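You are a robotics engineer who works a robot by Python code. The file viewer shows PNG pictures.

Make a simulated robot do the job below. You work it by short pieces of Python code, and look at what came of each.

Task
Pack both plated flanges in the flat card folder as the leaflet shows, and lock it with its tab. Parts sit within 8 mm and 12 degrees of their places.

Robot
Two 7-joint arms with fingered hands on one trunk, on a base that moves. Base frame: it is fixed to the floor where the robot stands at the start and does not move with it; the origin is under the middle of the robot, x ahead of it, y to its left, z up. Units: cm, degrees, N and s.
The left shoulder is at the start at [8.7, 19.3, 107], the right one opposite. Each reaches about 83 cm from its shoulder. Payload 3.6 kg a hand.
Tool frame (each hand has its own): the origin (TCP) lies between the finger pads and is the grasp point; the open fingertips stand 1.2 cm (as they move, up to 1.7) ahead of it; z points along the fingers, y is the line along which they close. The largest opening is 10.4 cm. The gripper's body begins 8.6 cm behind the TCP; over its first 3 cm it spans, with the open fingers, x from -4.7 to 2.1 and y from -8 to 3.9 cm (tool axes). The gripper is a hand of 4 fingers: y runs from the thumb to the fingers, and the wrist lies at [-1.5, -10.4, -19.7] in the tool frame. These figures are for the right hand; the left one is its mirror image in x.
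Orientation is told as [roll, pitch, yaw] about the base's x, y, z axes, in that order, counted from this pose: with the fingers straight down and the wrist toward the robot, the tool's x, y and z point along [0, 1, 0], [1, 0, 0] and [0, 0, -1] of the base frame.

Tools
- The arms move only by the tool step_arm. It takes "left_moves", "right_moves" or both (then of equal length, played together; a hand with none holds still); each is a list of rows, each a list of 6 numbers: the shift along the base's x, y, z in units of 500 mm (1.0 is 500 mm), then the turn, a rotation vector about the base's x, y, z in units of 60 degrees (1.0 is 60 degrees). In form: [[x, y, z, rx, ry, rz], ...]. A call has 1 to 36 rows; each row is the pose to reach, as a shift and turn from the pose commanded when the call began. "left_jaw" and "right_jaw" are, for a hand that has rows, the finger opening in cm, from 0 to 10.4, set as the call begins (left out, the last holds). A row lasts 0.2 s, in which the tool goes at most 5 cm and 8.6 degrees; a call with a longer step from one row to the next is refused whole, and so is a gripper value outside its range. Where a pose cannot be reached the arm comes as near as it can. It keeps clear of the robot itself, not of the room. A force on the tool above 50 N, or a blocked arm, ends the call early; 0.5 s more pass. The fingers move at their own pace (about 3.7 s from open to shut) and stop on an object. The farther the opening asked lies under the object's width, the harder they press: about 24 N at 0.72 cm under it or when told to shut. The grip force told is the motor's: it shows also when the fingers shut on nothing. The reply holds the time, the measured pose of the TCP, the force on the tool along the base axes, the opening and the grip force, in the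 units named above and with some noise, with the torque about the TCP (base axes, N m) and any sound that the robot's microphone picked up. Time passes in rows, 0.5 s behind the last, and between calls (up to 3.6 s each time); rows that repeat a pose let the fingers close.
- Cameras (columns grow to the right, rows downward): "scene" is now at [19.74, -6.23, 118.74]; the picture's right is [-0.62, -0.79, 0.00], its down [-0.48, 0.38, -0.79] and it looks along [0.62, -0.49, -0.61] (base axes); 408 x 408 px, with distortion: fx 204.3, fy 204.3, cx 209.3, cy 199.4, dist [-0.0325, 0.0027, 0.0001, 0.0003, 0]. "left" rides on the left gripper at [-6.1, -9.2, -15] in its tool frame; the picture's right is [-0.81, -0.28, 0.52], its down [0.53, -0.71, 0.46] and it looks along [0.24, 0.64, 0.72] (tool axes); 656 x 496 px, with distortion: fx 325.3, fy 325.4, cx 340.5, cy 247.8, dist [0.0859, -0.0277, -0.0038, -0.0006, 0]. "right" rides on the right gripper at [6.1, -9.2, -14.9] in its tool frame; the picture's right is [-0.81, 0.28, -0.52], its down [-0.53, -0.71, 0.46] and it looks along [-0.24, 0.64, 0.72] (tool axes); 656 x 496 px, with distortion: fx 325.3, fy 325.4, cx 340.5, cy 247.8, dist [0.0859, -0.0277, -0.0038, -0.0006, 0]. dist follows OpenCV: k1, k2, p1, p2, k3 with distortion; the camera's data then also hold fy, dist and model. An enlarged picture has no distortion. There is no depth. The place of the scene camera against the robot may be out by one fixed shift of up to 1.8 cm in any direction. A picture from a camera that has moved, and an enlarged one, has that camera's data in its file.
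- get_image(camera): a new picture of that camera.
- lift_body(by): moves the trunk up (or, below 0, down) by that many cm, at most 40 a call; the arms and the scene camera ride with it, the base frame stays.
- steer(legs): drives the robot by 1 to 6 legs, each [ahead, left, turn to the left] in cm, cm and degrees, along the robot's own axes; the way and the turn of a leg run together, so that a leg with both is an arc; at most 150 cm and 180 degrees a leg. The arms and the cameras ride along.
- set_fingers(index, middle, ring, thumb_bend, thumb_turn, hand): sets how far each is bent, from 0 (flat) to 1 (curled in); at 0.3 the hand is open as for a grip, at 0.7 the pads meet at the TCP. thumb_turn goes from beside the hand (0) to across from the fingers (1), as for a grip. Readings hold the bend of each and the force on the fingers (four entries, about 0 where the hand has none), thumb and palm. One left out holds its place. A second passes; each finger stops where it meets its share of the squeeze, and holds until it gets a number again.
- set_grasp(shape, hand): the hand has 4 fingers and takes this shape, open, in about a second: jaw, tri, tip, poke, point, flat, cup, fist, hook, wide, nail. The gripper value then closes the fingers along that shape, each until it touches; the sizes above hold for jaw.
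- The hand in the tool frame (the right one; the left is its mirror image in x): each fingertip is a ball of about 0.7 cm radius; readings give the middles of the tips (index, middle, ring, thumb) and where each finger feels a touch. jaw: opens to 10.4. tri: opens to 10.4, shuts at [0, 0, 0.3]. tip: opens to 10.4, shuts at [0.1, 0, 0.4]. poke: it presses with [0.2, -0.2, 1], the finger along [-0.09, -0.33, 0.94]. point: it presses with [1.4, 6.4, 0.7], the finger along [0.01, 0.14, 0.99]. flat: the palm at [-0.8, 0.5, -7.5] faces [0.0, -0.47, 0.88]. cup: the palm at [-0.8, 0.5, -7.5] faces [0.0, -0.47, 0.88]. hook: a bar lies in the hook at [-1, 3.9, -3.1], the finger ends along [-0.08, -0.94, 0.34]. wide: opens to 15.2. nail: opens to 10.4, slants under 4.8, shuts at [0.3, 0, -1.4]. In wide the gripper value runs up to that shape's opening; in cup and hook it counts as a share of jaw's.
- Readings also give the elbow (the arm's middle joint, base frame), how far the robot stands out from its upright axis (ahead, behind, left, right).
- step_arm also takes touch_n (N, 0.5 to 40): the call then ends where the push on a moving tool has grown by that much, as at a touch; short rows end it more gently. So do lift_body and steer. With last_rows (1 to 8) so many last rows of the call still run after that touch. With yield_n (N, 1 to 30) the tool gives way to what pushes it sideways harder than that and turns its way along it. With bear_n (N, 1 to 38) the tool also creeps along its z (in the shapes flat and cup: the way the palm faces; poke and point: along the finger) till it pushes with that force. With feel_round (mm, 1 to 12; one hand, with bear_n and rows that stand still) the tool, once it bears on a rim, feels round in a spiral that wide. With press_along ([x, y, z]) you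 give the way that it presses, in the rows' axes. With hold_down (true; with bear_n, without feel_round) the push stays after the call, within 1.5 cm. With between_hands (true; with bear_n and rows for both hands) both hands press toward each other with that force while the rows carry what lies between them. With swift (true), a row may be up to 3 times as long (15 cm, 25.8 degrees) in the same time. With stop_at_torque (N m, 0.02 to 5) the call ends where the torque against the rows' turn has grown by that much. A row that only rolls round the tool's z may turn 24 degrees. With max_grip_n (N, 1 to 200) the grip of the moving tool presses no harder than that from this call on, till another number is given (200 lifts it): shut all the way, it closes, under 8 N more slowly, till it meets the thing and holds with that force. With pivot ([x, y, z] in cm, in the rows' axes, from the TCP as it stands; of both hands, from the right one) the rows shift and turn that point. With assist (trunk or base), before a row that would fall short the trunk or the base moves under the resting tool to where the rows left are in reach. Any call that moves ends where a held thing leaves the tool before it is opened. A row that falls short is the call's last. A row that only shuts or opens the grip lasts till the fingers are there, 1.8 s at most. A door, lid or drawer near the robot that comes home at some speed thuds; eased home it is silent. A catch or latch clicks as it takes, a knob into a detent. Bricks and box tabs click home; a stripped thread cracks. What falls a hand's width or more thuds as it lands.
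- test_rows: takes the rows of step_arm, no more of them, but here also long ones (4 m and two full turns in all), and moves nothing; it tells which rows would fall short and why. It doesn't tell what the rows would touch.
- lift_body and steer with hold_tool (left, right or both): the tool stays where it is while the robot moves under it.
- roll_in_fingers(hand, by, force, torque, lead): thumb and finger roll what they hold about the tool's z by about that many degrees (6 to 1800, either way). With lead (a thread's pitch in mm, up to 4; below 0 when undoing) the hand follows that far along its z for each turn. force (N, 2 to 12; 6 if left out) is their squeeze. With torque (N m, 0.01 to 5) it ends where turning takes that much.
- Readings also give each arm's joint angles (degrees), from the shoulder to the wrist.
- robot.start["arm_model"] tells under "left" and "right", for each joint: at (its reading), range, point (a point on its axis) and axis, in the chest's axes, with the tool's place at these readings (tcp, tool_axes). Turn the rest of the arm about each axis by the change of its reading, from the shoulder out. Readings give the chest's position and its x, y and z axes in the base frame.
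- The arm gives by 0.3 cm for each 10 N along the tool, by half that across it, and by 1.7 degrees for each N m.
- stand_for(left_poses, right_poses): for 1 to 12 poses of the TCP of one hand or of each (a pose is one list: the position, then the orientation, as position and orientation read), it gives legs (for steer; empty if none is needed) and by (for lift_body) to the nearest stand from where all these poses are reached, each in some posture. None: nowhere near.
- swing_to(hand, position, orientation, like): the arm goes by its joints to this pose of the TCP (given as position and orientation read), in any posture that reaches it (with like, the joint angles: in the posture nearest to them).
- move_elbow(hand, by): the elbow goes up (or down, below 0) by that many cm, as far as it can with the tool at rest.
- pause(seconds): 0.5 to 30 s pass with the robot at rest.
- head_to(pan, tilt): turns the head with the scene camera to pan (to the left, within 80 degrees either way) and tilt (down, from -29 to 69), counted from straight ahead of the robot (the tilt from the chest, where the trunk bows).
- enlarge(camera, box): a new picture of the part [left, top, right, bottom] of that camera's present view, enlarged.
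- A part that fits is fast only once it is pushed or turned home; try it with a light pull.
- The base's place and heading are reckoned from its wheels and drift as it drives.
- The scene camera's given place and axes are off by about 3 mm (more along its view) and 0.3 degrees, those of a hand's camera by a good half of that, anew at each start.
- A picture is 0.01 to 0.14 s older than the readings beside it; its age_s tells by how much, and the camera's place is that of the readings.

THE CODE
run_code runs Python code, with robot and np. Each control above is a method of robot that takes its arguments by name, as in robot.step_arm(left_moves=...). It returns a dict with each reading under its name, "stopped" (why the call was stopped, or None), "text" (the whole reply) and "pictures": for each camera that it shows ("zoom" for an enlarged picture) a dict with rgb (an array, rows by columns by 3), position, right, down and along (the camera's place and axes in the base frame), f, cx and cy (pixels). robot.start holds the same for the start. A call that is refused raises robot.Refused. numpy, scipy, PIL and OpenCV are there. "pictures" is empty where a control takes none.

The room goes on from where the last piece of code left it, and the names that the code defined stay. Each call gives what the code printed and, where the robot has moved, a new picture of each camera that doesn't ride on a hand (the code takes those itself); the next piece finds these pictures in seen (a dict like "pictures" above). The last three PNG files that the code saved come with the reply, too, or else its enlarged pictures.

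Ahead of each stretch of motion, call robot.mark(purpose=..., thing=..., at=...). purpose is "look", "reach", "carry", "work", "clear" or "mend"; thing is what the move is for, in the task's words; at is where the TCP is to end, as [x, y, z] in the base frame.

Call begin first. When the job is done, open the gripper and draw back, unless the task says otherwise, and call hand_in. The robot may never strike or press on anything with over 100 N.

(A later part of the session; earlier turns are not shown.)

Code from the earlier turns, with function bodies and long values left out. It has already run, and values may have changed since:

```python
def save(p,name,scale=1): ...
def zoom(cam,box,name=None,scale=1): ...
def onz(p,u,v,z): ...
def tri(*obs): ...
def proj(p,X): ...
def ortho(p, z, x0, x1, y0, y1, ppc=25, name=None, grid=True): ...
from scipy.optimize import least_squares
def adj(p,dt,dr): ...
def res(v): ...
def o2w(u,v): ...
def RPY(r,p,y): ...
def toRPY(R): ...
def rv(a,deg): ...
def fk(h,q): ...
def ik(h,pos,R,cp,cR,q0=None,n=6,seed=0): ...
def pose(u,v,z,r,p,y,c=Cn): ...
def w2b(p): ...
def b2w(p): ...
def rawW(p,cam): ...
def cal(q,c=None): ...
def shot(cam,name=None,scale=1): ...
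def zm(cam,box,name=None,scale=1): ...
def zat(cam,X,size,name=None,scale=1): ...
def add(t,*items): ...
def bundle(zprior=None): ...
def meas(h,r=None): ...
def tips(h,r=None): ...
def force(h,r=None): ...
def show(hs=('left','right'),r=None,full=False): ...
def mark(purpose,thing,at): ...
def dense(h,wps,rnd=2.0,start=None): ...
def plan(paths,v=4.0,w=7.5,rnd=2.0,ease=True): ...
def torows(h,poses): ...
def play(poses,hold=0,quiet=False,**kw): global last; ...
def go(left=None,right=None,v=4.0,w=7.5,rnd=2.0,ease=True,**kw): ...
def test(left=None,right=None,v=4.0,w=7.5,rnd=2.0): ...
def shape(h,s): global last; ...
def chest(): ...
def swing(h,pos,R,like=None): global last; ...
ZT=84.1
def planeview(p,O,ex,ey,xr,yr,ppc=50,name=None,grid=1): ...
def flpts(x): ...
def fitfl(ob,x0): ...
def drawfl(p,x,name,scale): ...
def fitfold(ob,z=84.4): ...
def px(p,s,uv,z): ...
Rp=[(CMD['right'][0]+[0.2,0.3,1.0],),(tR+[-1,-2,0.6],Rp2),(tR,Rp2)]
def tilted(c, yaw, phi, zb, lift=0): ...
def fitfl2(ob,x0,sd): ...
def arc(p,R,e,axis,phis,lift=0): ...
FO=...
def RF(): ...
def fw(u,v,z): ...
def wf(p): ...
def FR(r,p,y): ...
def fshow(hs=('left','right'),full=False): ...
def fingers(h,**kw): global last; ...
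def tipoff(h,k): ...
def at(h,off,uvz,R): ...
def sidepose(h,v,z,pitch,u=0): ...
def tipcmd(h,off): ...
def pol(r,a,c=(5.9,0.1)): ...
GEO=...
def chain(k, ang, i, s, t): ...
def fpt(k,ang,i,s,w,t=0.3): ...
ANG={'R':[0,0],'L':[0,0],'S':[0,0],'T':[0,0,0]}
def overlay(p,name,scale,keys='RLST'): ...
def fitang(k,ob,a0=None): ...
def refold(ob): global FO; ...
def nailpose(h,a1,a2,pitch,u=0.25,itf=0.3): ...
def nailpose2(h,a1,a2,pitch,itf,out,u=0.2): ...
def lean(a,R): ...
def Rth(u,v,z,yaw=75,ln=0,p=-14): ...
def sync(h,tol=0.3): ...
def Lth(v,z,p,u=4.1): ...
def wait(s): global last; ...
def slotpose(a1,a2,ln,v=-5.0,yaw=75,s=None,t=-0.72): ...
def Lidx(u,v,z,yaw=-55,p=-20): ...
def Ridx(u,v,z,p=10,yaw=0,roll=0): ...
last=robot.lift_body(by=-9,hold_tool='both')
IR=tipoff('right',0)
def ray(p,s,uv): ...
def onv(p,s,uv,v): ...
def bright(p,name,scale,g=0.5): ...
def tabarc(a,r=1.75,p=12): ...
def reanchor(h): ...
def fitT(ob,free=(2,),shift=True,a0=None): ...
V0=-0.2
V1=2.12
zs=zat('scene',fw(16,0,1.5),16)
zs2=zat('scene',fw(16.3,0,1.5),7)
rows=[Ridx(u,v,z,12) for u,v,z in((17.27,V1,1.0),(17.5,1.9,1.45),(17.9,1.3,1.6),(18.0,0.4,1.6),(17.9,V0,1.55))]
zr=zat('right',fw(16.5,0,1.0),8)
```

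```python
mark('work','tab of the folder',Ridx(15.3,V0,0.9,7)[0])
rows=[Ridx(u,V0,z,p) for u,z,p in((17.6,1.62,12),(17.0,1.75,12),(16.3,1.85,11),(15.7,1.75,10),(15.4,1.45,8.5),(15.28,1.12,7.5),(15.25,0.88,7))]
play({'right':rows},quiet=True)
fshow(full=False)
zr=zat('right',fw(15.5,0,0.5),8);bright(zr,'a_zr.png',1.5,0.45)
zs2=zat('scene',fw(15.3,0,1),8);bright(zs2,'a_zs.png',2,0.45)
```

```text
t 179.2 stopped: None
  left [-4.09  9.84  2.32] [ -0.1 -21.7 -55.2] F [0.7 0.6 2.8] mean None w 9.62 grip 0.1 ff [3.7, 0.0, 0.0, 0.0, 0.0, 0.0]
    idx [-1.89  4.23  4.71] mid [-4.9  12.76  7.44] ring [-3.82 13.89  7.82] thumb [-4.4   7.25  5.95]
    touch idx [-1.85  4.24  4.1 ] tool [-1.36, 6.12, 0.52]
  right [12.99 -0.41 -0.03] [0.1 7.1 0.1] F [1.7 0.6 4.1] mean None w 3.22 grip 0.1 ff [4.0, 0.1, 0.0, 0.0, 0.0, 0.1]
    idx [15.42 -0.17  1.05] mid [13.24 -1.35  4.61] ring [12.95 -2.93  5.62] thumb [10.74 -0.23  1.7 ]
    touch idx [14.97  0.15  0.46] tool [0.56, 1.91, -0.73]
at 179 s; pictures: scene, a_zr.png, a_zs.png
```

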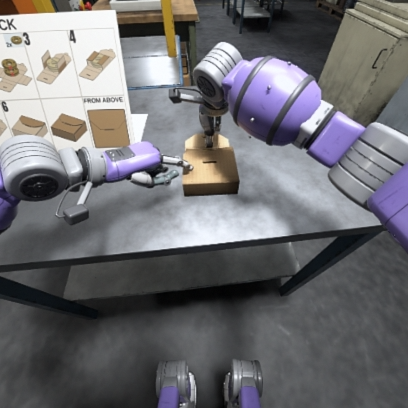

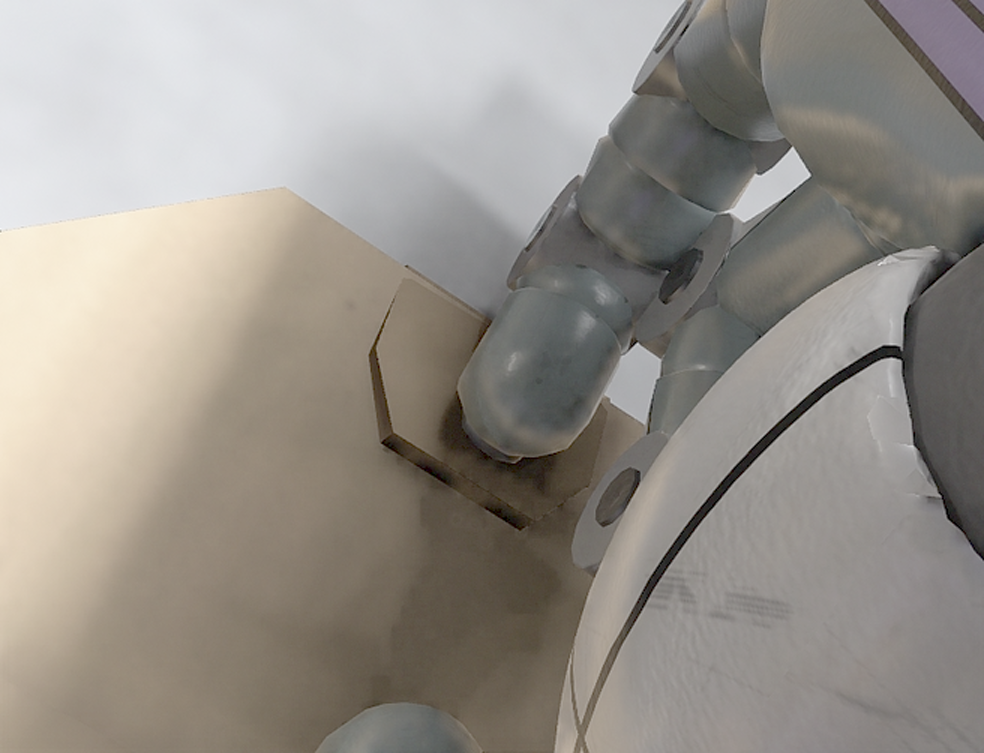

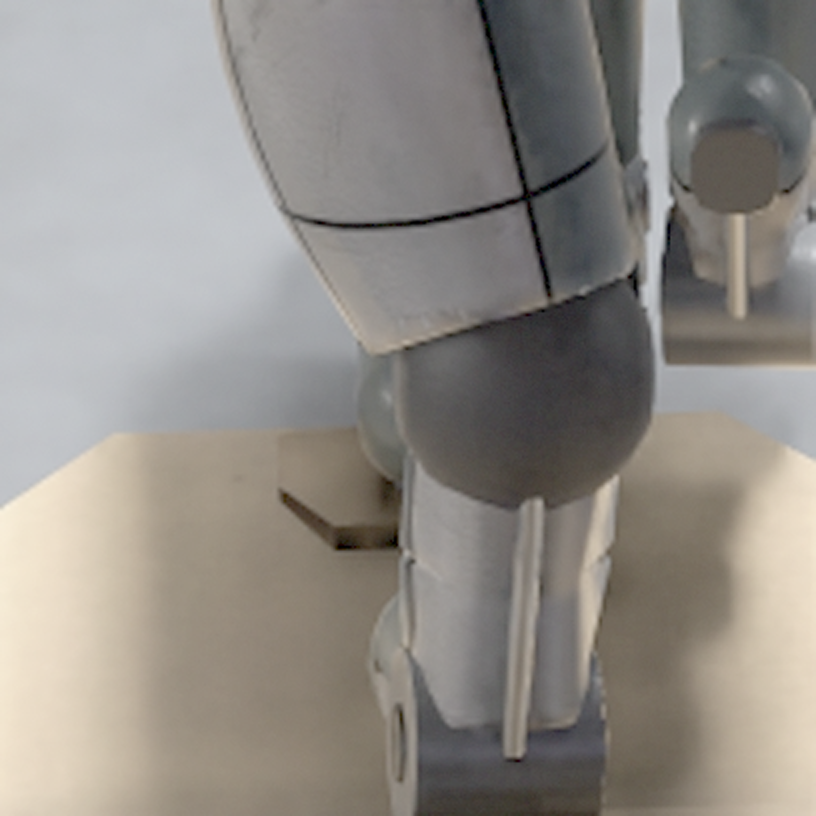

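```python
V2=-2.35
mark('reach','tab flap of the folder',Ridx(17.2,V2,0.62,12)[0])
rows=[Ridx(u,v,z,p) for u,v,z,p in((15.35,V0,1.3,8),(15.9,V0,1.85,10),(16.8,V0,1.85,12),(17.45,-0.6,1.55,12),(17.55,-1.5,1.15,12),(17.4,-2.2,0.8,12),(17.2,V2,0.62,12))]
play({'right':rows},quiet=True)
fshow(full=False)
zr=zat('right',fw(16.3,-1,1.0),8);bright(zr,'a_zr.png',1.5,0.45)
```

```text
t 181.0 stopped: None
  left [-4.08  9.85  2.31] [ -0.2 -21.7 -55. ] F [-0.1  1.3  2.9] mean None w 9.62 grip 0.0 ff [3.5, 0.0, 0.0, 0.0, 0.1, 0.1]
    idx [-1.86  4.24  4.7 ] mid [-4.89 12.77  7.43] ring [-3.81 13.9   7.81] thumb [-4.38  7.26  5.94]
    touch idx [-1.88  4.27  4.15] tool [-1.4, 6.09, 0.45]
  right [14.7  -2.46 -0.22] [-0.  12.   0.1] F [0.3 0.8 0.8] mean None w 3.17 grip 0.1 ff [1.4, 0.1, 0.1, 0.1, 0.0, 0.1]
    idx [17.21 -2.22  0.65] mid [15.34 -3.39  4.39] ring [15.14 -4.97  5.42] thumb [12.61 -2.28  1.7 ]
    touch idx [17.64 -2.01 -0.19] tool [0.45, 2.87, -0.64]
at 181 s; pictures: scene, a_zr.png
```

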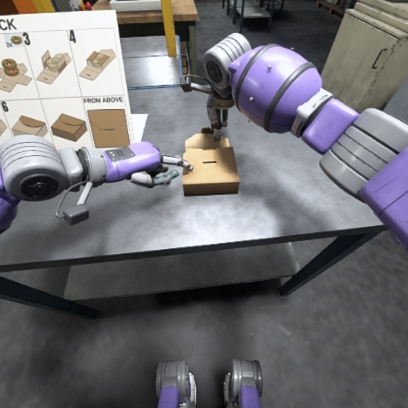

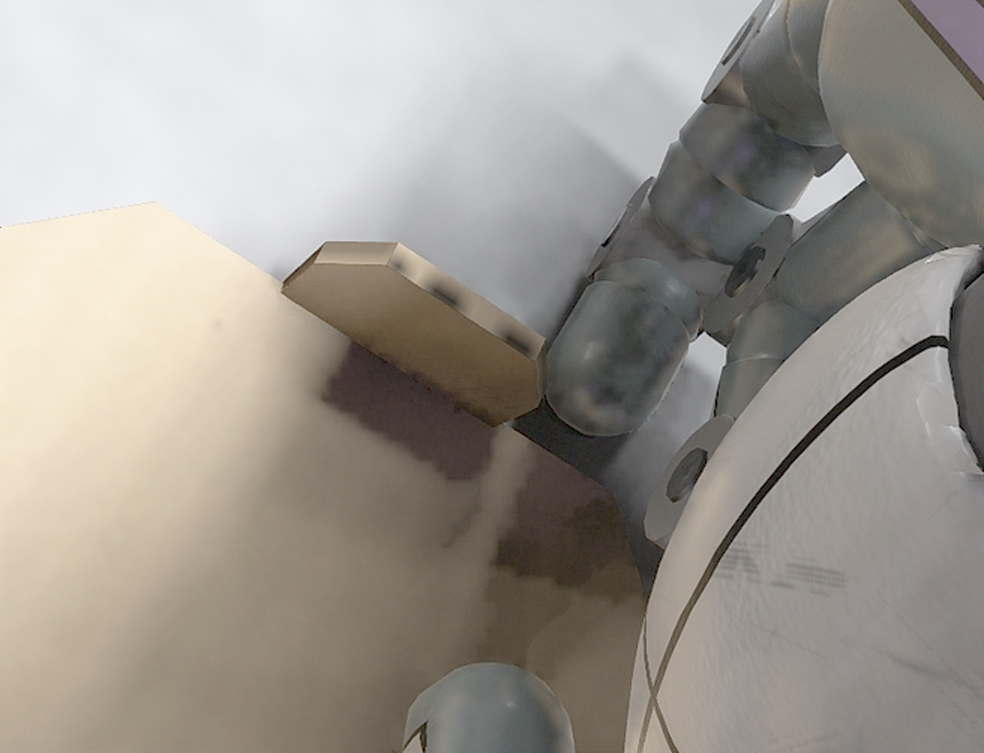

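```python
ANG['T']=[0,0,85]
fitT([(zr,1.5,(1,16.3,3.0,.3),(155,203)),(zr,1.5,(1,16.3,-3.0,.3),(611,491)),(zr,1.5,(2,17.6,1.4,.3),(316,262)),(zr,1.5,(2,17.6,1.4,0),(327,241)),(zr,1.5,(2,18.35,.9,.3),(388,266)),(zr,1.5,(2,18.35,.9,0),(398,243)),(zr,1.5,(2,18.35,-.9,.3),(535,361)),(zr,1.5,(2,18.35,-.9,0),(545,339))])
V2=-2.47
NR=IR+[0,-0.42,0.65]
def parc(a,r,p): return at('right',NR,(10.27+r*np.cos(np.radians(a)),V2,0.07+r*np.sin(np.radians(a))),FR(0,p,0))
mark('work','tab flap of the folder',parc(60,5.62,4)[0])
rows=[parc(0,6.2,12),parc(0,5.85,12),parc(0.3,5.6,12),parc(3,5.58,12),parc(9,5.58,12),parc(17,5.58,11.5),parc(26,5.58,10.5)]
play({'right':rows},quiet=True)
fshow(full=False)
zr=zat('right',fw(15.3,-1,2.5),9);bright(zr,'a_zr.png',1.5,0.45)
```

```text
ang [ 0.   0.  89.3] shift [-0.08 -0.09] res [-2. -1.  1.  1. -1.  0.  1. -2. -2.  0.  1. -1.  1.  2.  2. -0.]
t 182.9 stopped: None
  left [-4.13  9.81  2.22] [ -0.1 -21.6 -55.2] F [-0.5  0.2  3.2] mean None w 9.62 grip 0.0 ff [3.3, 0.0, 0.0, 0.1, 0.0, 0.0]
    idx [-1.84  4.2   4.66] mid [-4.93 12.72  7.35] ring [-3.86 13.85  7.73] thumb [-4.44  7.22  5.85]
    touch idx [-1.88  4.2   4.16] tool [-1.36, 6.19, 0.37]
  right [13.58 -2.72  2.08] [-0.3 10.5 -0.1] F [ 8.3 -0.6  0.8] mean None w 3.54 grip 0.0 ff [8.2, 0.0, 0.0, 0.1, 0.1, 0.1]
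    idx [16.48 -2.58  2.86] mid [14.1  -3.63  6.71] ring [13.87 -5.2   7.74] thumb [11.44 -2.52  3.94]
    touch idx [15.95 -3.1   2.23] tool [-0.38, 2.3, -0.58]
at 183 s; pictures: scene, a_zr.png
```

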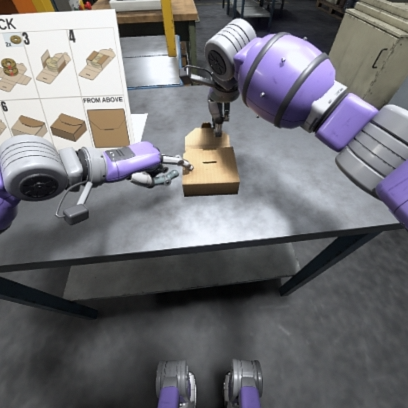

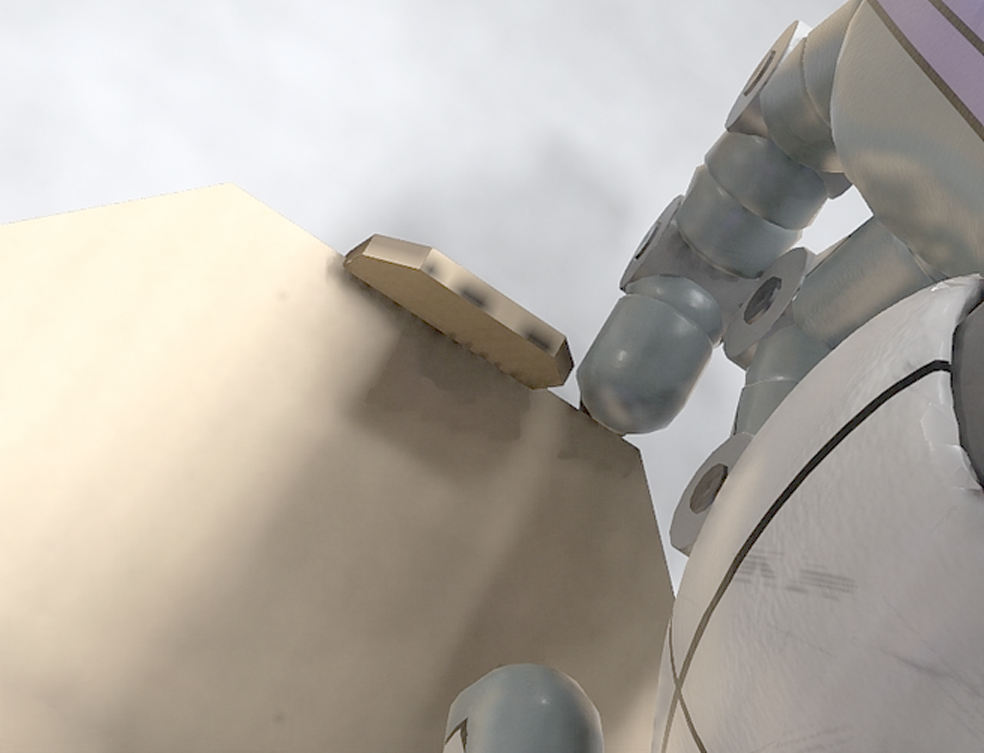

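```python
rows=[parc(a,r,p) for a,r,p in((31,5.62,9.5),(39,5.65,7.5),(48,5.65,5),(56,5.65,2.5),(62,5.65,0.5),(65,5.65,0))]
play({'right':rows},quiet=True)
fshow(full=False)
zr=zat('right',fw(13,-1,5),10);bright(zr,'a_zr.png',1.5,0.6)
ANG['T']=[0,62,89]
zs=zat('scene',fw(6,0,3),24);overlay(zs,'a_zs.png',2,'ST')
```

```text
t 184.6 stopped: None
  left [-4.12  9.92  2.39] [ -0.1 -21.9 -55.2] F [-2.4  1.9  4.7] mean None w 0.0 grip 0.0 ff [4.3, 0.1, 0.0, 0.0, 0.0, 0.0]
    idx [-2.02  4.32  4.66] mid [-4.94 12.85  7.5 ] ring [-3.86 13.98  7.88] thumb [-4.44  7.34  6.03]
    touch idx [-1.93  4.4   4.25] tool [-1.35, 6.06, 0.43]
  right [10.83 -2.61  4.42] [-0.1  0.2  0. ] F [-0.5  0.1 -1. ] mean None w 3.1 grip 0.1 ff [0.0, 0.0, 0.1, 0.0, 0.0, 0.0]
    idx [13.06 -2.45  5.85] mid [10.51 -3.53  9.06] ring [10.11 -5.11 10.04] thumb [ 8.39 -2.42  5.87]
at 185 s; pictures: scene, a_zr.png, a_zs.png
```

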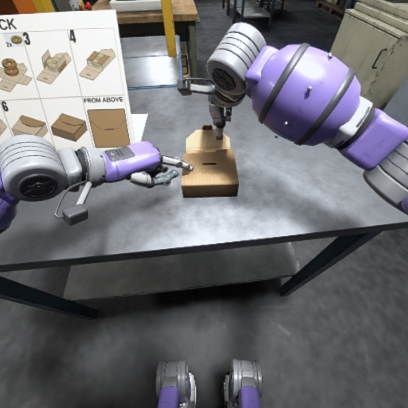

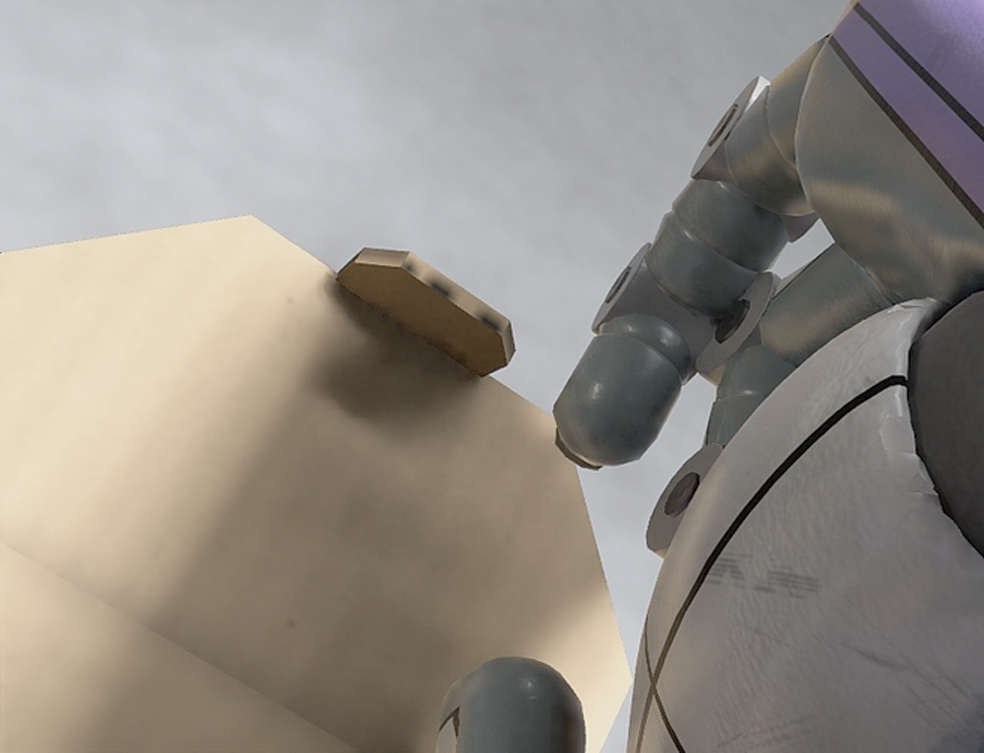

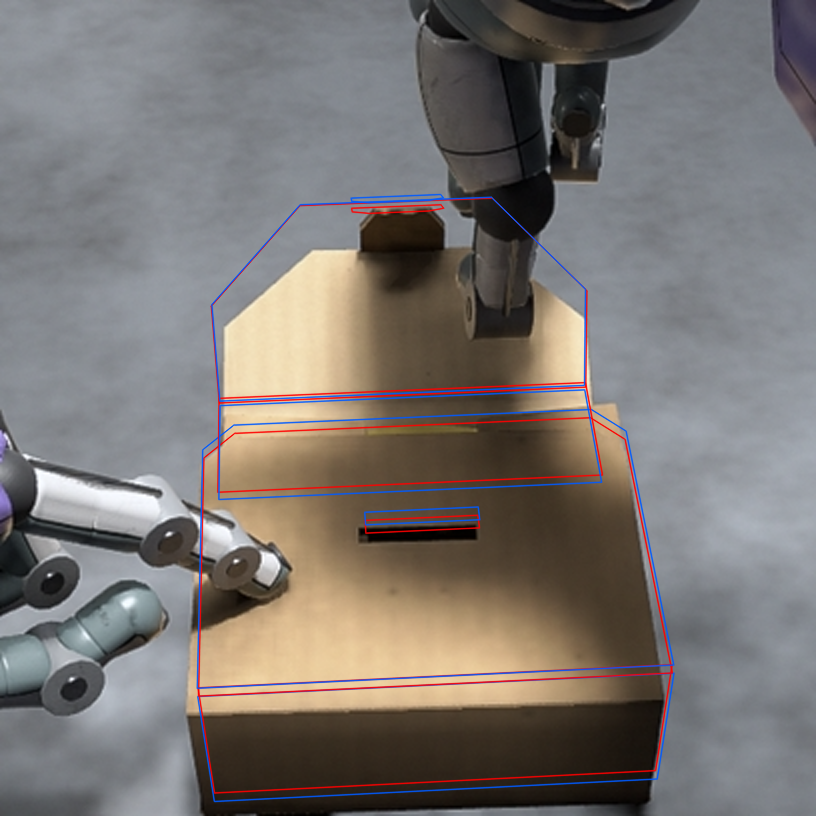

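```python
zs=zat('scene',fw(2.5,0,2),21);save(zs,'a_zs.png',2.5)
zr=zat('right',fw(10,0,3),17);bright(zr,'a_zr.png',1.6,0.7)
zl=zat('left',fw(-1,0,4),12);bright(zl,'a_zl.png',1.5,0.7)
```

```text
at 185 s; pictures: a_zs.png, a_zr.png, a_zl.png
```

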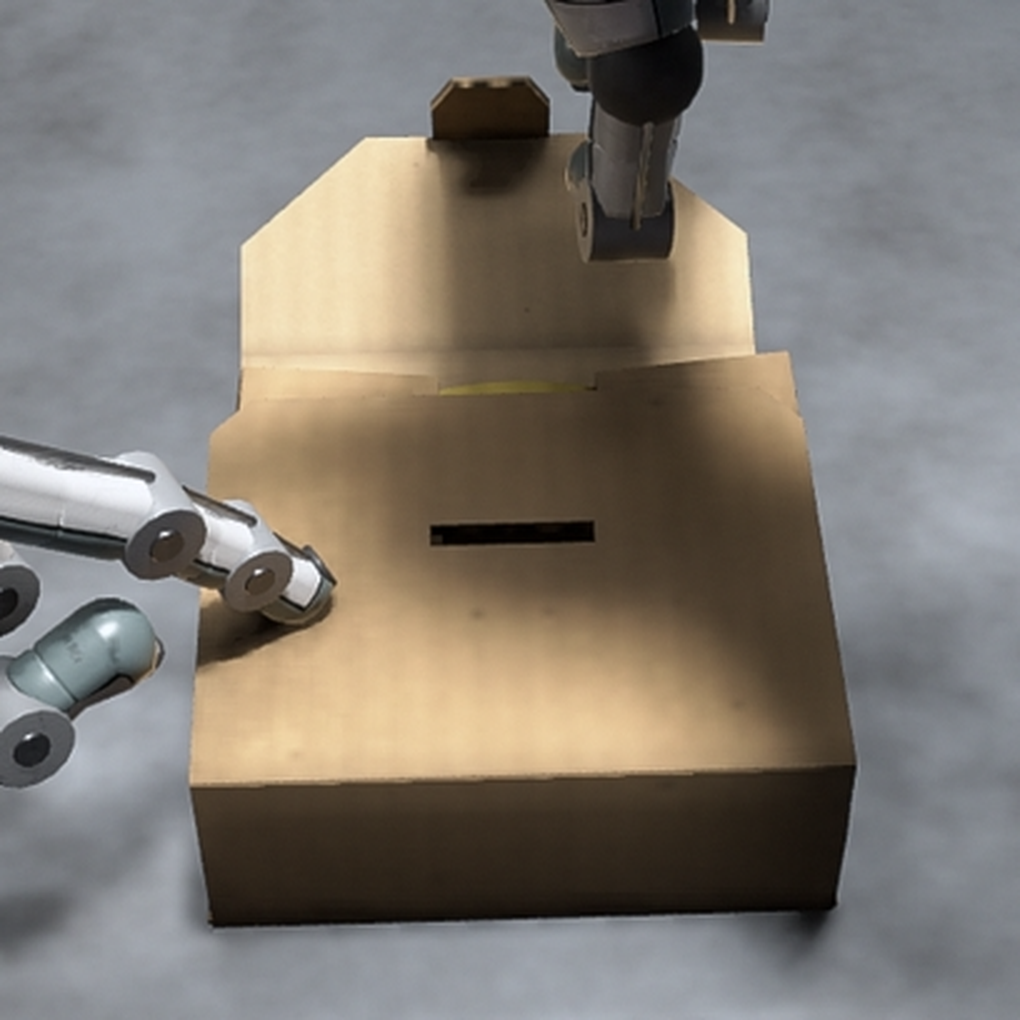

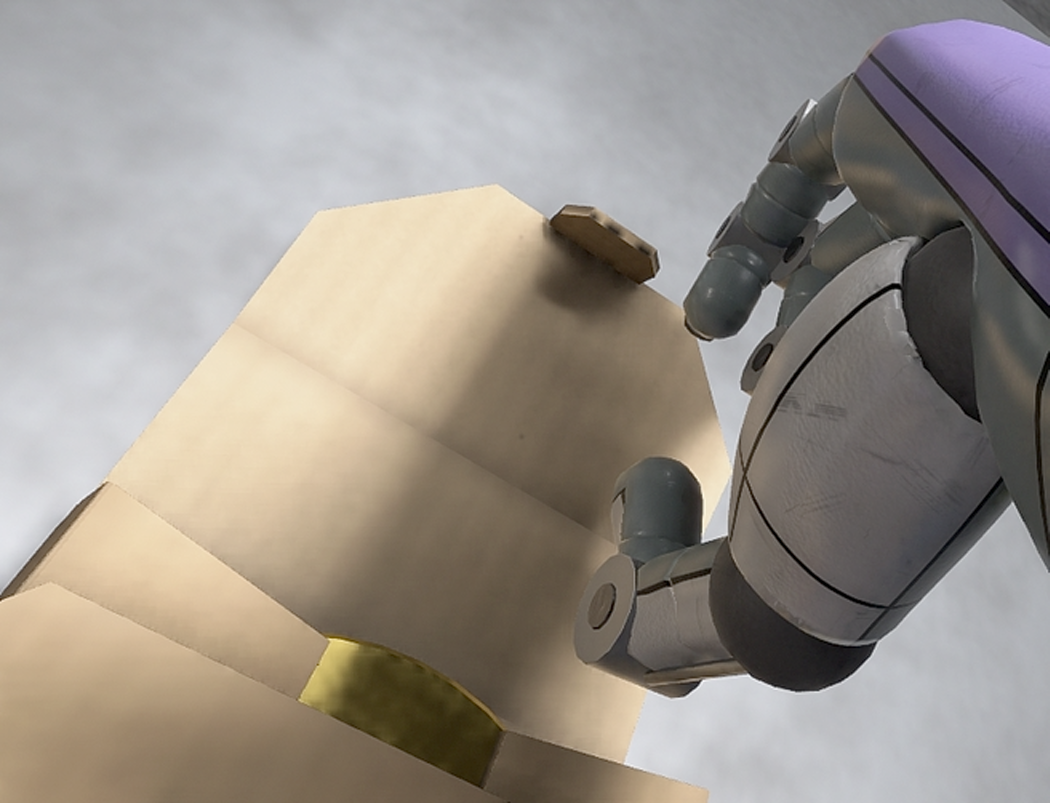

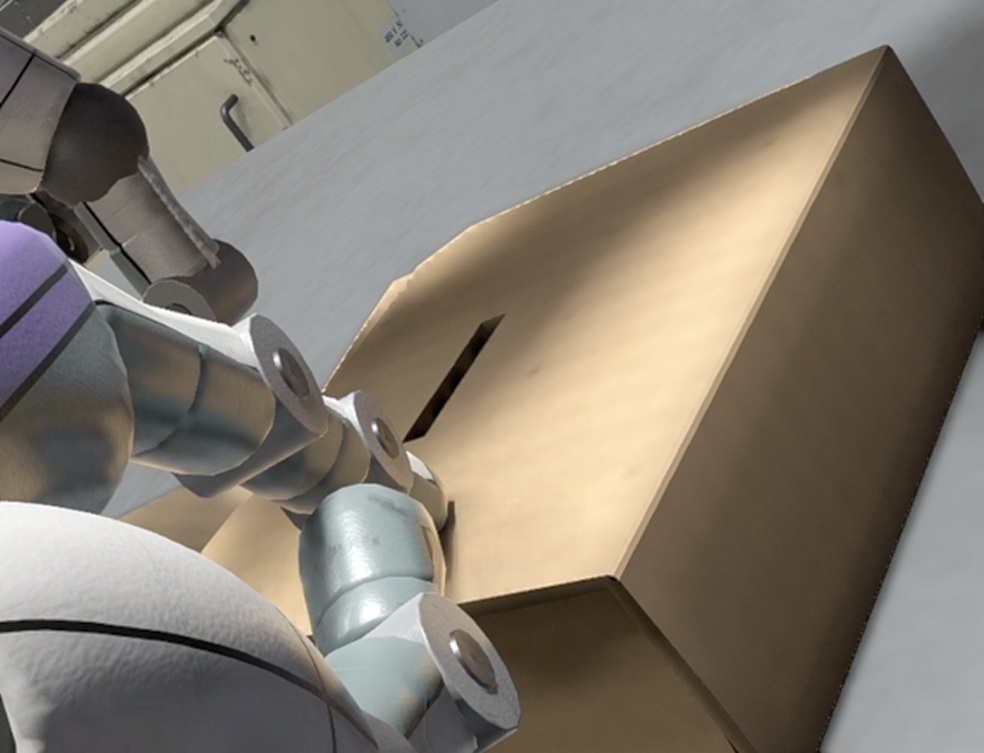

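```python
print(GEO['S'])
def fitall(ob,freeT=(0,1),freeS=(0,1),pose=True,camshift=True):
    global FO
    F0=np.array(FO,float);T0=np.array(ANG['T'],float);S0=np.array(ANG['S'],float)
    pics=[]
    for o in ob:
        if not any(o[0] is p for p in pics): pics.append(o[0])
    nT,nS=len(freeT),len(freeS)
    def setx(x):
        global FO
        FO=F0+(x[:3] if pose else 0);T=T0.copy();T[list(freeT)]+=x[3:3+nT];S=S0.copy();S[list(freeS)]+=x[3+nT:3+nT+nS]
        return T,S,x[3+nT+nS:].reshape(-1,3)
    def f(x):
        T,S,D=setx(x);r=[]
        for p,s,k,m,uv in ob:
            d=D[[i for i,q in enumerate(pics) if q is p][0]]
            r.append((proj(p,fpt(k,T if k=='T' else S,*m)+d)[0]-(np.array(uv)+.5)/s+.5)*s)
        return np.concatenate(r+[D.ravel()*(20 if camshift else 1e4),x[:3+nT+nS]*0.02])
    s=least_squares(f,np.zeros(3+nT+nS+3*len(pics)));T,S,D=setx(s.x);ANG['T']=list(T);ANG['S']=list(S)
    print('FO',FO.round(2),'T',T.round(1),'S',S.round(1),'cam',D.round(2).tolist());print('res',s.fun[:2*len(ob)].round(0).reshape(-1,2).tolist())
    print('slot',wf(fpt('S',S,1,15.85,0,0)),'h3',wf(fpt('T',T,1,16.3,0,.15)),'tip',wf(fpt('T',T,2,18.35,0,.15)))
c2=GEO['S']['c'][1]
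ANG['T']=[0,15,89]
ob=[(zs,2.5,'T',(1,16.3,3,.3),(364,138)),(zs,2.5,'T',(1,13.4,6,.3),(242,246)),(zs,2.5,'T',(1,13.4,-6,.3),(747,234)),
(zs,2.5,'S',(0,5.9,6,0),(210,922)),(zs,2.5,'S',(0,5.9,-6,0),(836,904)),(zs,2.5,'S',(0,c2,6,0),(190,787)),(zs,2.5,'S',(0,c2,-6,0),(857,766)),
(zs,2.5,'S',(1,16.1,1.55,0),(430,525)),(zs,2.5,'S',(1,16.1,-1.55,0),(594,521)),(zs,2.5,'S',(1,15.6,1.55,0),(430,546)),(zs,2.5,'S',(1,15.6,-1.55,0),(595,541)),
(zr,1.6,'T',(1,16.3,3,.3),(497,184)),(zr,1.6,'T',(1,13.4,6,.3),(317,212)),(zr,1.6,'T',(1,10.35,6,.3),(235,322)),(zr,1.6,'T',(1,13.4,-6,.3),(731,466)),
(zl,1.5,'S',(0,c2,-6,0),(888,45)),(zl,1.5,'S',(0,c2,6,0),(620,580)),(zl,1.5,'S',(1,15.6,-1.55,0),(505,314)),(zl,1.5,'S',(1,16.1,-1.55,0),(483,322)),(zl,1.5,'S',(1,15.6,1.55,0),(423,437))]
fitall(ob)
overlay(zs,'a_zs.png',2.5,'ST');overlay(zr,'a_zr.png',1.6,'ST');overlay(zl,'a_zl.png',1.5,'S')
fshow()
```

```text
{'d': (-1, 0), 'c': [5.9, 10.0], 'pan': [[(5.9, 6.0), (10.0, 6.0)], [(10.0, 6.0), (18.95, 6.0), (19.95, 5.13)]]}
FO [51.61 -0.68  1.98] T [-2.4 22.5 89. ] S [89.7 90.5] cam [[-0.05, 0.04, -0.03], [-0.04, -0.1, -0.11], [0.09, 0.06, -0.11]]
res [[-0.0, 0.0], [-3.0, 1.0], [-2.0, 0.0], [2.0, 1.0], [-0.0, -1.0], [-2.0, -1.0], [3.0, -1.0], [2.0, 2.0], [-2.0, 1.0], [2.0, -1.0], [-1.0, -1.0], [0.0, 0.0], [2.0, -3.0], [-2.0, -1.0], [-0.0, 3.0], [4.0, 1.0], [-4.0, 1.0], [-0.0, 0.0], [-0.0, 0.0], [2.0, -3.0]]
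slot [-0.07 -0.    4.38] h3 [15.93  0.    2.02] tip [15.26 -0.    3.95]
t 184.6 stopped: None
  left [-3.93  9.73  2.39] [ -0.1 -21.9 -53.8] F [-2.5  1.9  4.7] mean None w 0.0 grip 0.0 ff [4.3, 0.1, 0.0, 0.0, 0.0, 0.0]
    idx [-1.69  4.19  4.66] mid [-4.82 12.64  7.5 ] ring [-3.77 13.8   7.88] thumb [-4.18  7.14  6.03]
    touch idx [-1.6   4.27  4.25] tool [-1.35, 6.06, 0.43]
  right [11.32 -2.43  4.42] [-0.1  0.2  1.4] F [-0.5  0.1 -1. ] mean None w 3.1 grip 0.1 ff [0.0, 0.0, 0.1, 0.0, 0.0, 0.0]
    idx [13.55 -2.21  5.85] mid [11.03 -3.36  9.06] ring [10.66 -4.94 10.04] thumb [ 8.88 -2.3   5.87]
at 185 s; pictures: a_zs.png, a_zr.png, a_zl.png
```

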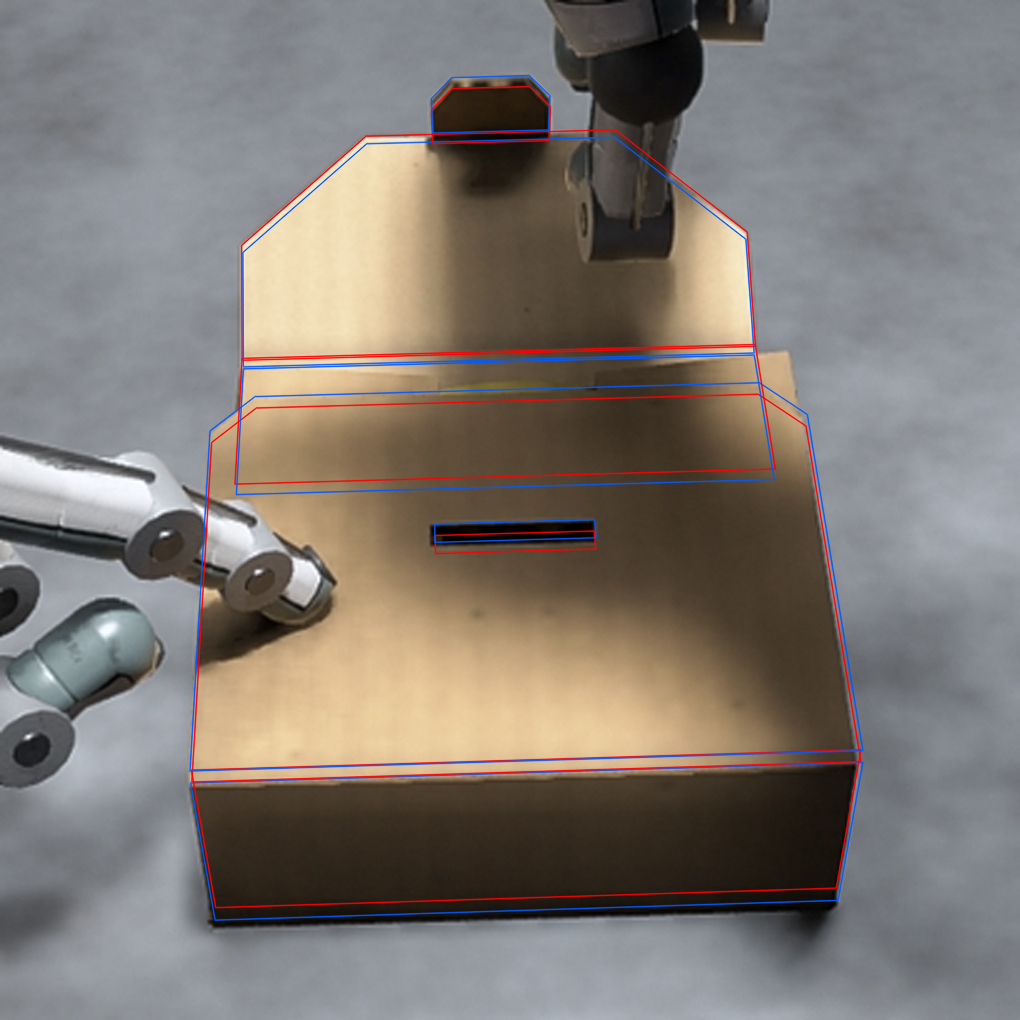

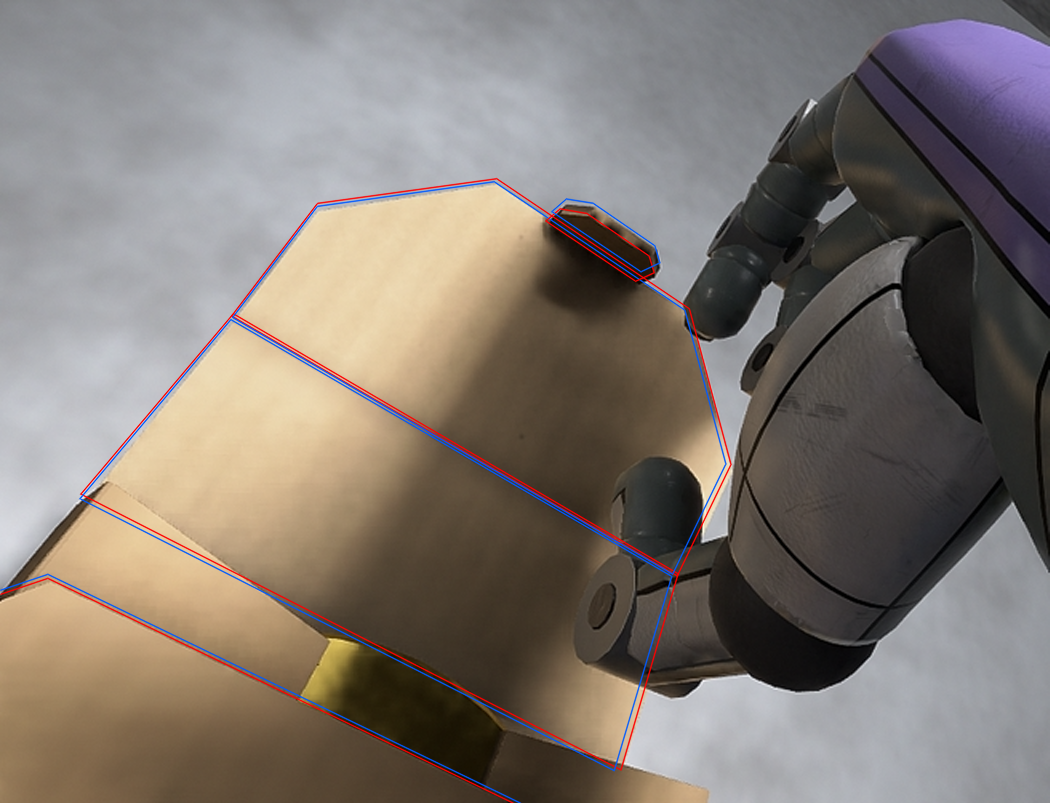

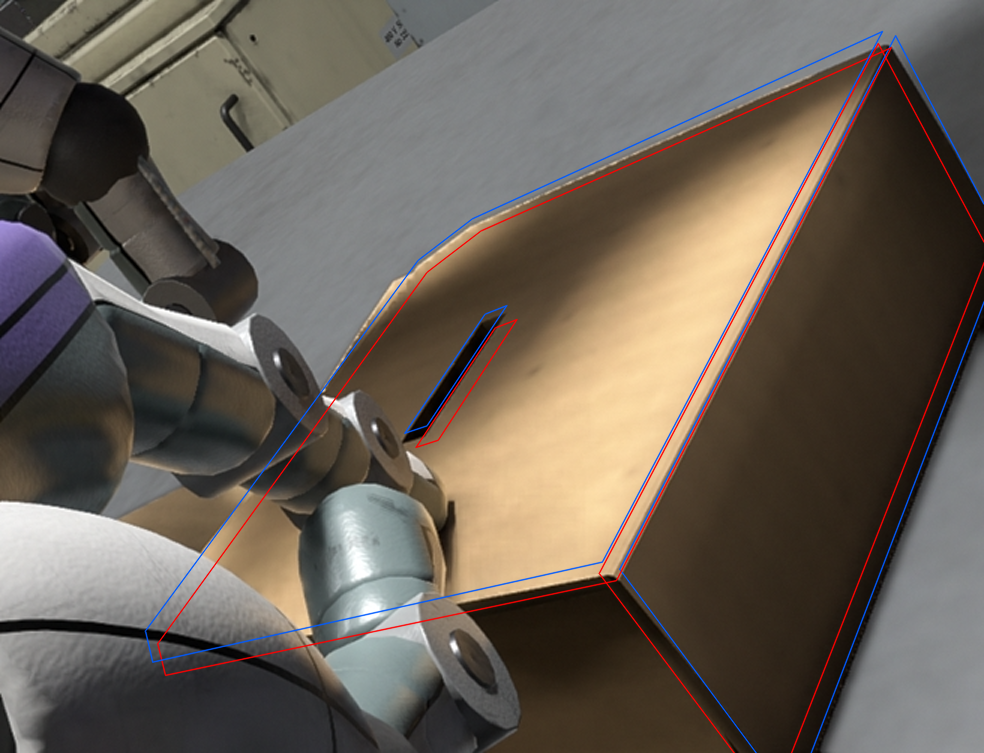

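```python
def tri2(obs):
    A=np.zeros((3,3));b=np.zeros(3)
    for p,s,uv in obs:
        o,d=ray(p,s,uv);d=d/np.linalg.norm(d);M=np.eye(3)-np.outer(d,d);A+=M;b+=M@o
    return np.linalg.solve(A,b)
pL,RL=meas('left')
for nm,a,b in(('thumbIP',(31,747),(470,657)),('DIP',(259,580),(385,436)),('PIP',(166,544),(291,372))):
    X=tri2([(zs,2.5,a),(zl,1.5,b)]);print(nm,wf(X),(RL.T@(X-pL)).round(2))
for uv in((330,636),(420,662),(503,728)): print('flange edge',wf(px(zr,1.6,uv,ZT+3.5)))
IP=np.array([1.4,6.3,0.0])
def Rp(u,z,p,v=-2.4,yaw=0): return at('right',IP,(u,v,z),FR(0,p,yaw))
mark('reach','tab flap of the folder',Rp(17.0,0.85,13)[0])
go(right=[Rp(17.6,4.2,10)],quiet=True)
shape('right','point')
fshow(full=True)
```

```text
thumbIP [-6.22  8.6   5.51] [-2.52  0.75 -3.06]
DIP [-2.93  4.7   6.1 ] [-2.17  5.7  -1.71]
PIP [-3.91  6.08  7.98] [-2.15  4.83 -4.08]
Traceback (most recent call last):
  File "code108", line 9, in <module>
    for uv in((330,636),(420,662),(503,728)): print('flange edge',wf(px(zr,1.6,uv,ZT+3.5)))
                                                                     ~~^^^^^^^^^^^^^^^^^^
  File "code34", line 5, in px
    def px(p,s,uv,z): return onz(p,(uv[0]+.5)/s-.5,(uv[1]+.5)/s-.5,z)
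                             ~~~^^^^^^^^^^^^^^^^^^^^^^^^^^^^^^^^^^^^^
  File "code5", line 10, in onz
    o,d=ray(p,u,v); return o+d*(z-o[2])/d[2]
        ~~~^^^^^^^
  File "code91", line 2, in ray
    u=(uv[0]+.5)/s-.5;v=(uv[1]+.5)/s-.5
       ~~^^^
TypeError: 'float' object is not subscriptable
at 185 s; pictures: none, as the robot has not moved
```

```python
import linecache,re
srcs=[]
for k in list(linecache.cache):
    if k.startswith('code'):
        s=''.join(linecache.getlines(k))
        m=re.search(r'^def ray\(p,u,v.*?(?=^\S)',s,re.S|re.M)
        if m: srcs.append((int(k[4:]),m.group(0)))
srcs.sort();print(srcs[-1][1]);exec(srcs[-1][1])
def rays(p,s,uv): return ray(p,(uv[0]+.5)/s-.5,(uv[1]+.5)/s-.5)
def tri2(obs):
    A=np.zeros((3,3));b=np.zeros(3)
    for p,s,uv in obs:
        o,d=rays(p,s,uv);d=d/np.linalg.norm(d);M=np.eye(3)-np.outer(d,d);A+=M;b+=M@o
    return np.linalg.solve(A,b)
def onv(p,s,uv,v):
    o,d=rays(p,s,uv);o=wf(o);d=RF().T@d
    return o+d*(v-o[1])/d[1]
for uv in((330,636),(420,662),(503,728)): print('flange edge',wf(px(zr,1.6,uv,ZT+3.5)))
IP=np.array([1.4,6.3,0.0])
def Rp(u,z,p,v=-2.4,yaw=0): return at('right',IP,(u,v,z),FR(0,p,yaw))
mark('reach','tab flap of the folder',Rp(17.0,0.85,13)[0])
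go(right=[Rp(17.6,4.2,10)],quiet=True)
shape('right','point')
fshow(full=True)
zr=zat('right',fw(15,-1,3),12);bright(zr,'a_zr.png',1.5,0.7)
```

```text
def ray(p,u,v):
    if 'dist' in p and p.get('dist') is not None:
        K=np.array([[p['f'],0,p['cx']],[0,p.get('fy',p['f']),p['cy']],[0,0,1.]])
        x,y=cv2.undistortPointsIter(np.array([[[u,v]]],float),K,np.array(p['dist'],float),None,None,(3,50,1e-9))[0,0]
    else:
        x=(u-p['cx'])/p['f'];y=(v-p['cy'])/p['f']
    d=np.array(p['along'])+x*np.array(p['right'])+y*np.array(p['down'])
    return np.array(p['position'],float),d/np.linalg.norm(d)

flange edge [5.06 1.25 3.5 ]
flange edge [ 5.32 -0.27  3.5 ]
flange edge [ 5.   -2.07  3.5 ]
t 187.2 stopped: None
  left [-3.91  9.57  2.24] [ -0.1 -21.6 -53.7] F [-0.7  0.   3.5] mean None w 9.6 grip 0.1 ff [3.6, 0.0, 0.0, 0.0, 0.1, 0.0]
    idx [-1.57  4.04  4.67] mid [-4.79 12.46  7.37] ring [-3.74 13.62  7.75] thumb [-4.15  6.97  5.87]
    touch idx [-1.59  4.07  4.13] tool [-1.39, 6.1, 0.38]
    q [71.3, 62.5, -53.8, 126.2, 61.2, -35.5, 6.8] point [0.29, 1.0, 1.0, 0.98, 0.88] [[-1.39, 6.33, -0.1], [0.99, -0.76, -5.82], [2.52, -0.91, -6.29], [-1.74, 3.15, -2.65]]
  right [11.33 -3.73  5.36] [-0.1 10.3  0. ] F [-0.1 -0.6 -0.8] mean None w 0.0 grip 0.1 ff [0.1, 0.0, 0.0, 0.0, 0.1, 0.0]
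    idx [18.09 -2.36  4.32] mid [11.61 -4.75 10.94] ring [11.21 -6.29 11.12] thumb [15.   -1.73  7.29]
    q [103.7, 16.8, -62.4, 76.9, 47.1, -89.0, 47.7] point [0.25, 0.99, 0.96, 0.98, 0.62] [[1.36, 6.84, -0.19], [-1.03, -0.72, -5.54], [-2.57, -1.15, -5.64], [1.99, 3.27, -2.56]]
at 187 s; pictures: scene, a_zr.png
```

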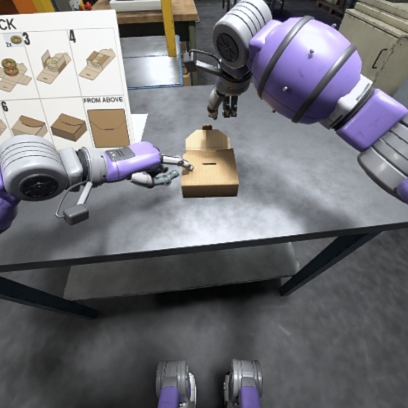

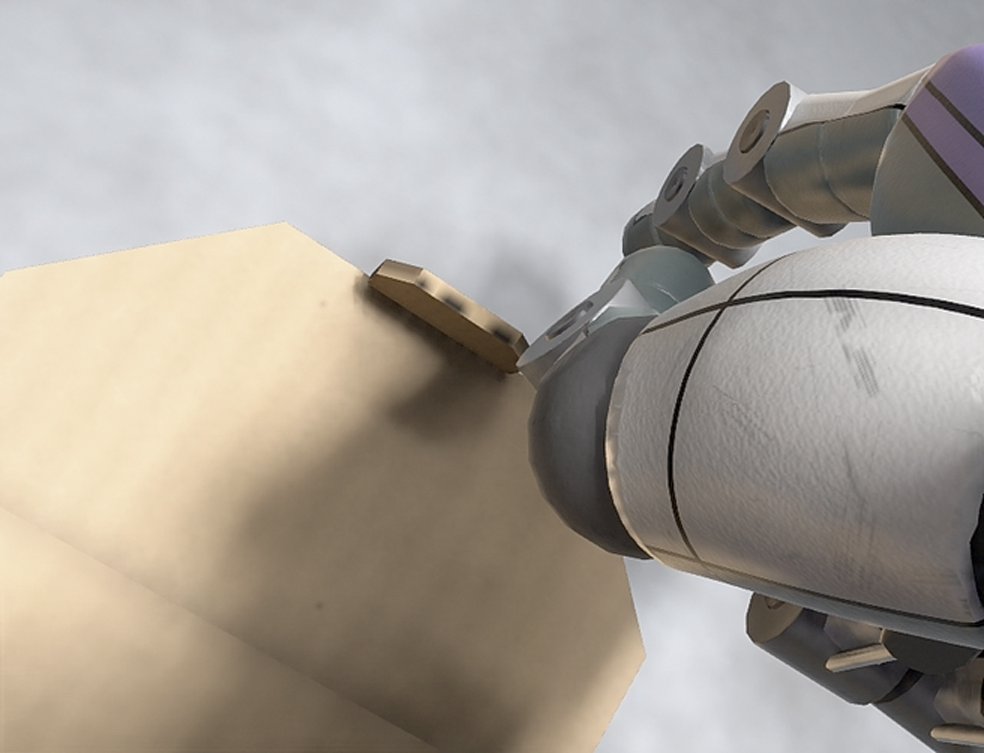

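```python
cp,cR=chest();q=np.array(last['right_joint angles'],float)
for P,R in [Rp(17.0,0.9,22),Rp(11.2,5.1,20),Rp(6.5,8,8),Rp(2,7.5,-6),Rp(1.7,5.3,-8)]:
    e,mg,q,el=ik('right',P,R,cp,cR,q,n=1)[0];print('  ',wf(P),round(e,2),round(mg),q.round(0),wf(el).round(0))
mark('reach','tab flap of the folder',Rp(16.9,0.9,22)[0])
go(right=[Rp(17.3,2.0,19),Rp(16.9,0.9,22)],v=1.2,w=4,rnd=0.5,quiet=True)
fshow('right',full=True)
zs=zat('scene',fw(15,-1,3),12);bright(zs,'a_zs.png',2,0.6)
```

```text
[11.16 -3.8   3.26] 0.0 32 [114.  14. -80.  60.  69. -83.  44.] [-14. -23.  24.]
   [ 5.28 -3.8   7.25] 0.0 32 [123.  24. -89.  85.  77. -83.  59.] [-15. -28.  28.]
   [ 0.26 -3.8   8.88] 0.0 31 [125.  32. -90. 110.  65. -84.  77.] [-17. -33.  29.]
   [-4.27 -3.8   6.84] 0.0 13 [121.  36. -94. 131.  44. -90.  94.] [-18. -34.  27.]
   [-4.54 -3.8   4.42] 0.0 12 [115.  36. -95. 132.  36. -91.  95.] [-18. -34.  24.]
t 188.7 stopped: None
  right [11.02 -3.71  3.27] [-0.1 22.  -0.2] F [0.3 0.5 0.1] mean None w 0.0 grip 0.1 ff [0.0, 0.0, 0.0, 0.0, 0.0, 0.0]
    idx [16.81 -2.33  0.92] mid [12.45 -4.73  8.8 ] ring [12.48 -6.22  9.47] thumb [14.9  -1.91  4.6 ]
    q [105.5, 10.7, -61.5, 60.9, 53.3, -91.7, 39.7] point [0.29, 1.0, 1.0, 0.98, 0.87] [[1.4, 6.25, 0.01], [-1.02, -0.74, -5.66], [-2.51, -0.96, -6.29], [1.81, 3.09, -2.69]]
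at 189 s; pictures: scene, a_zs.png
```

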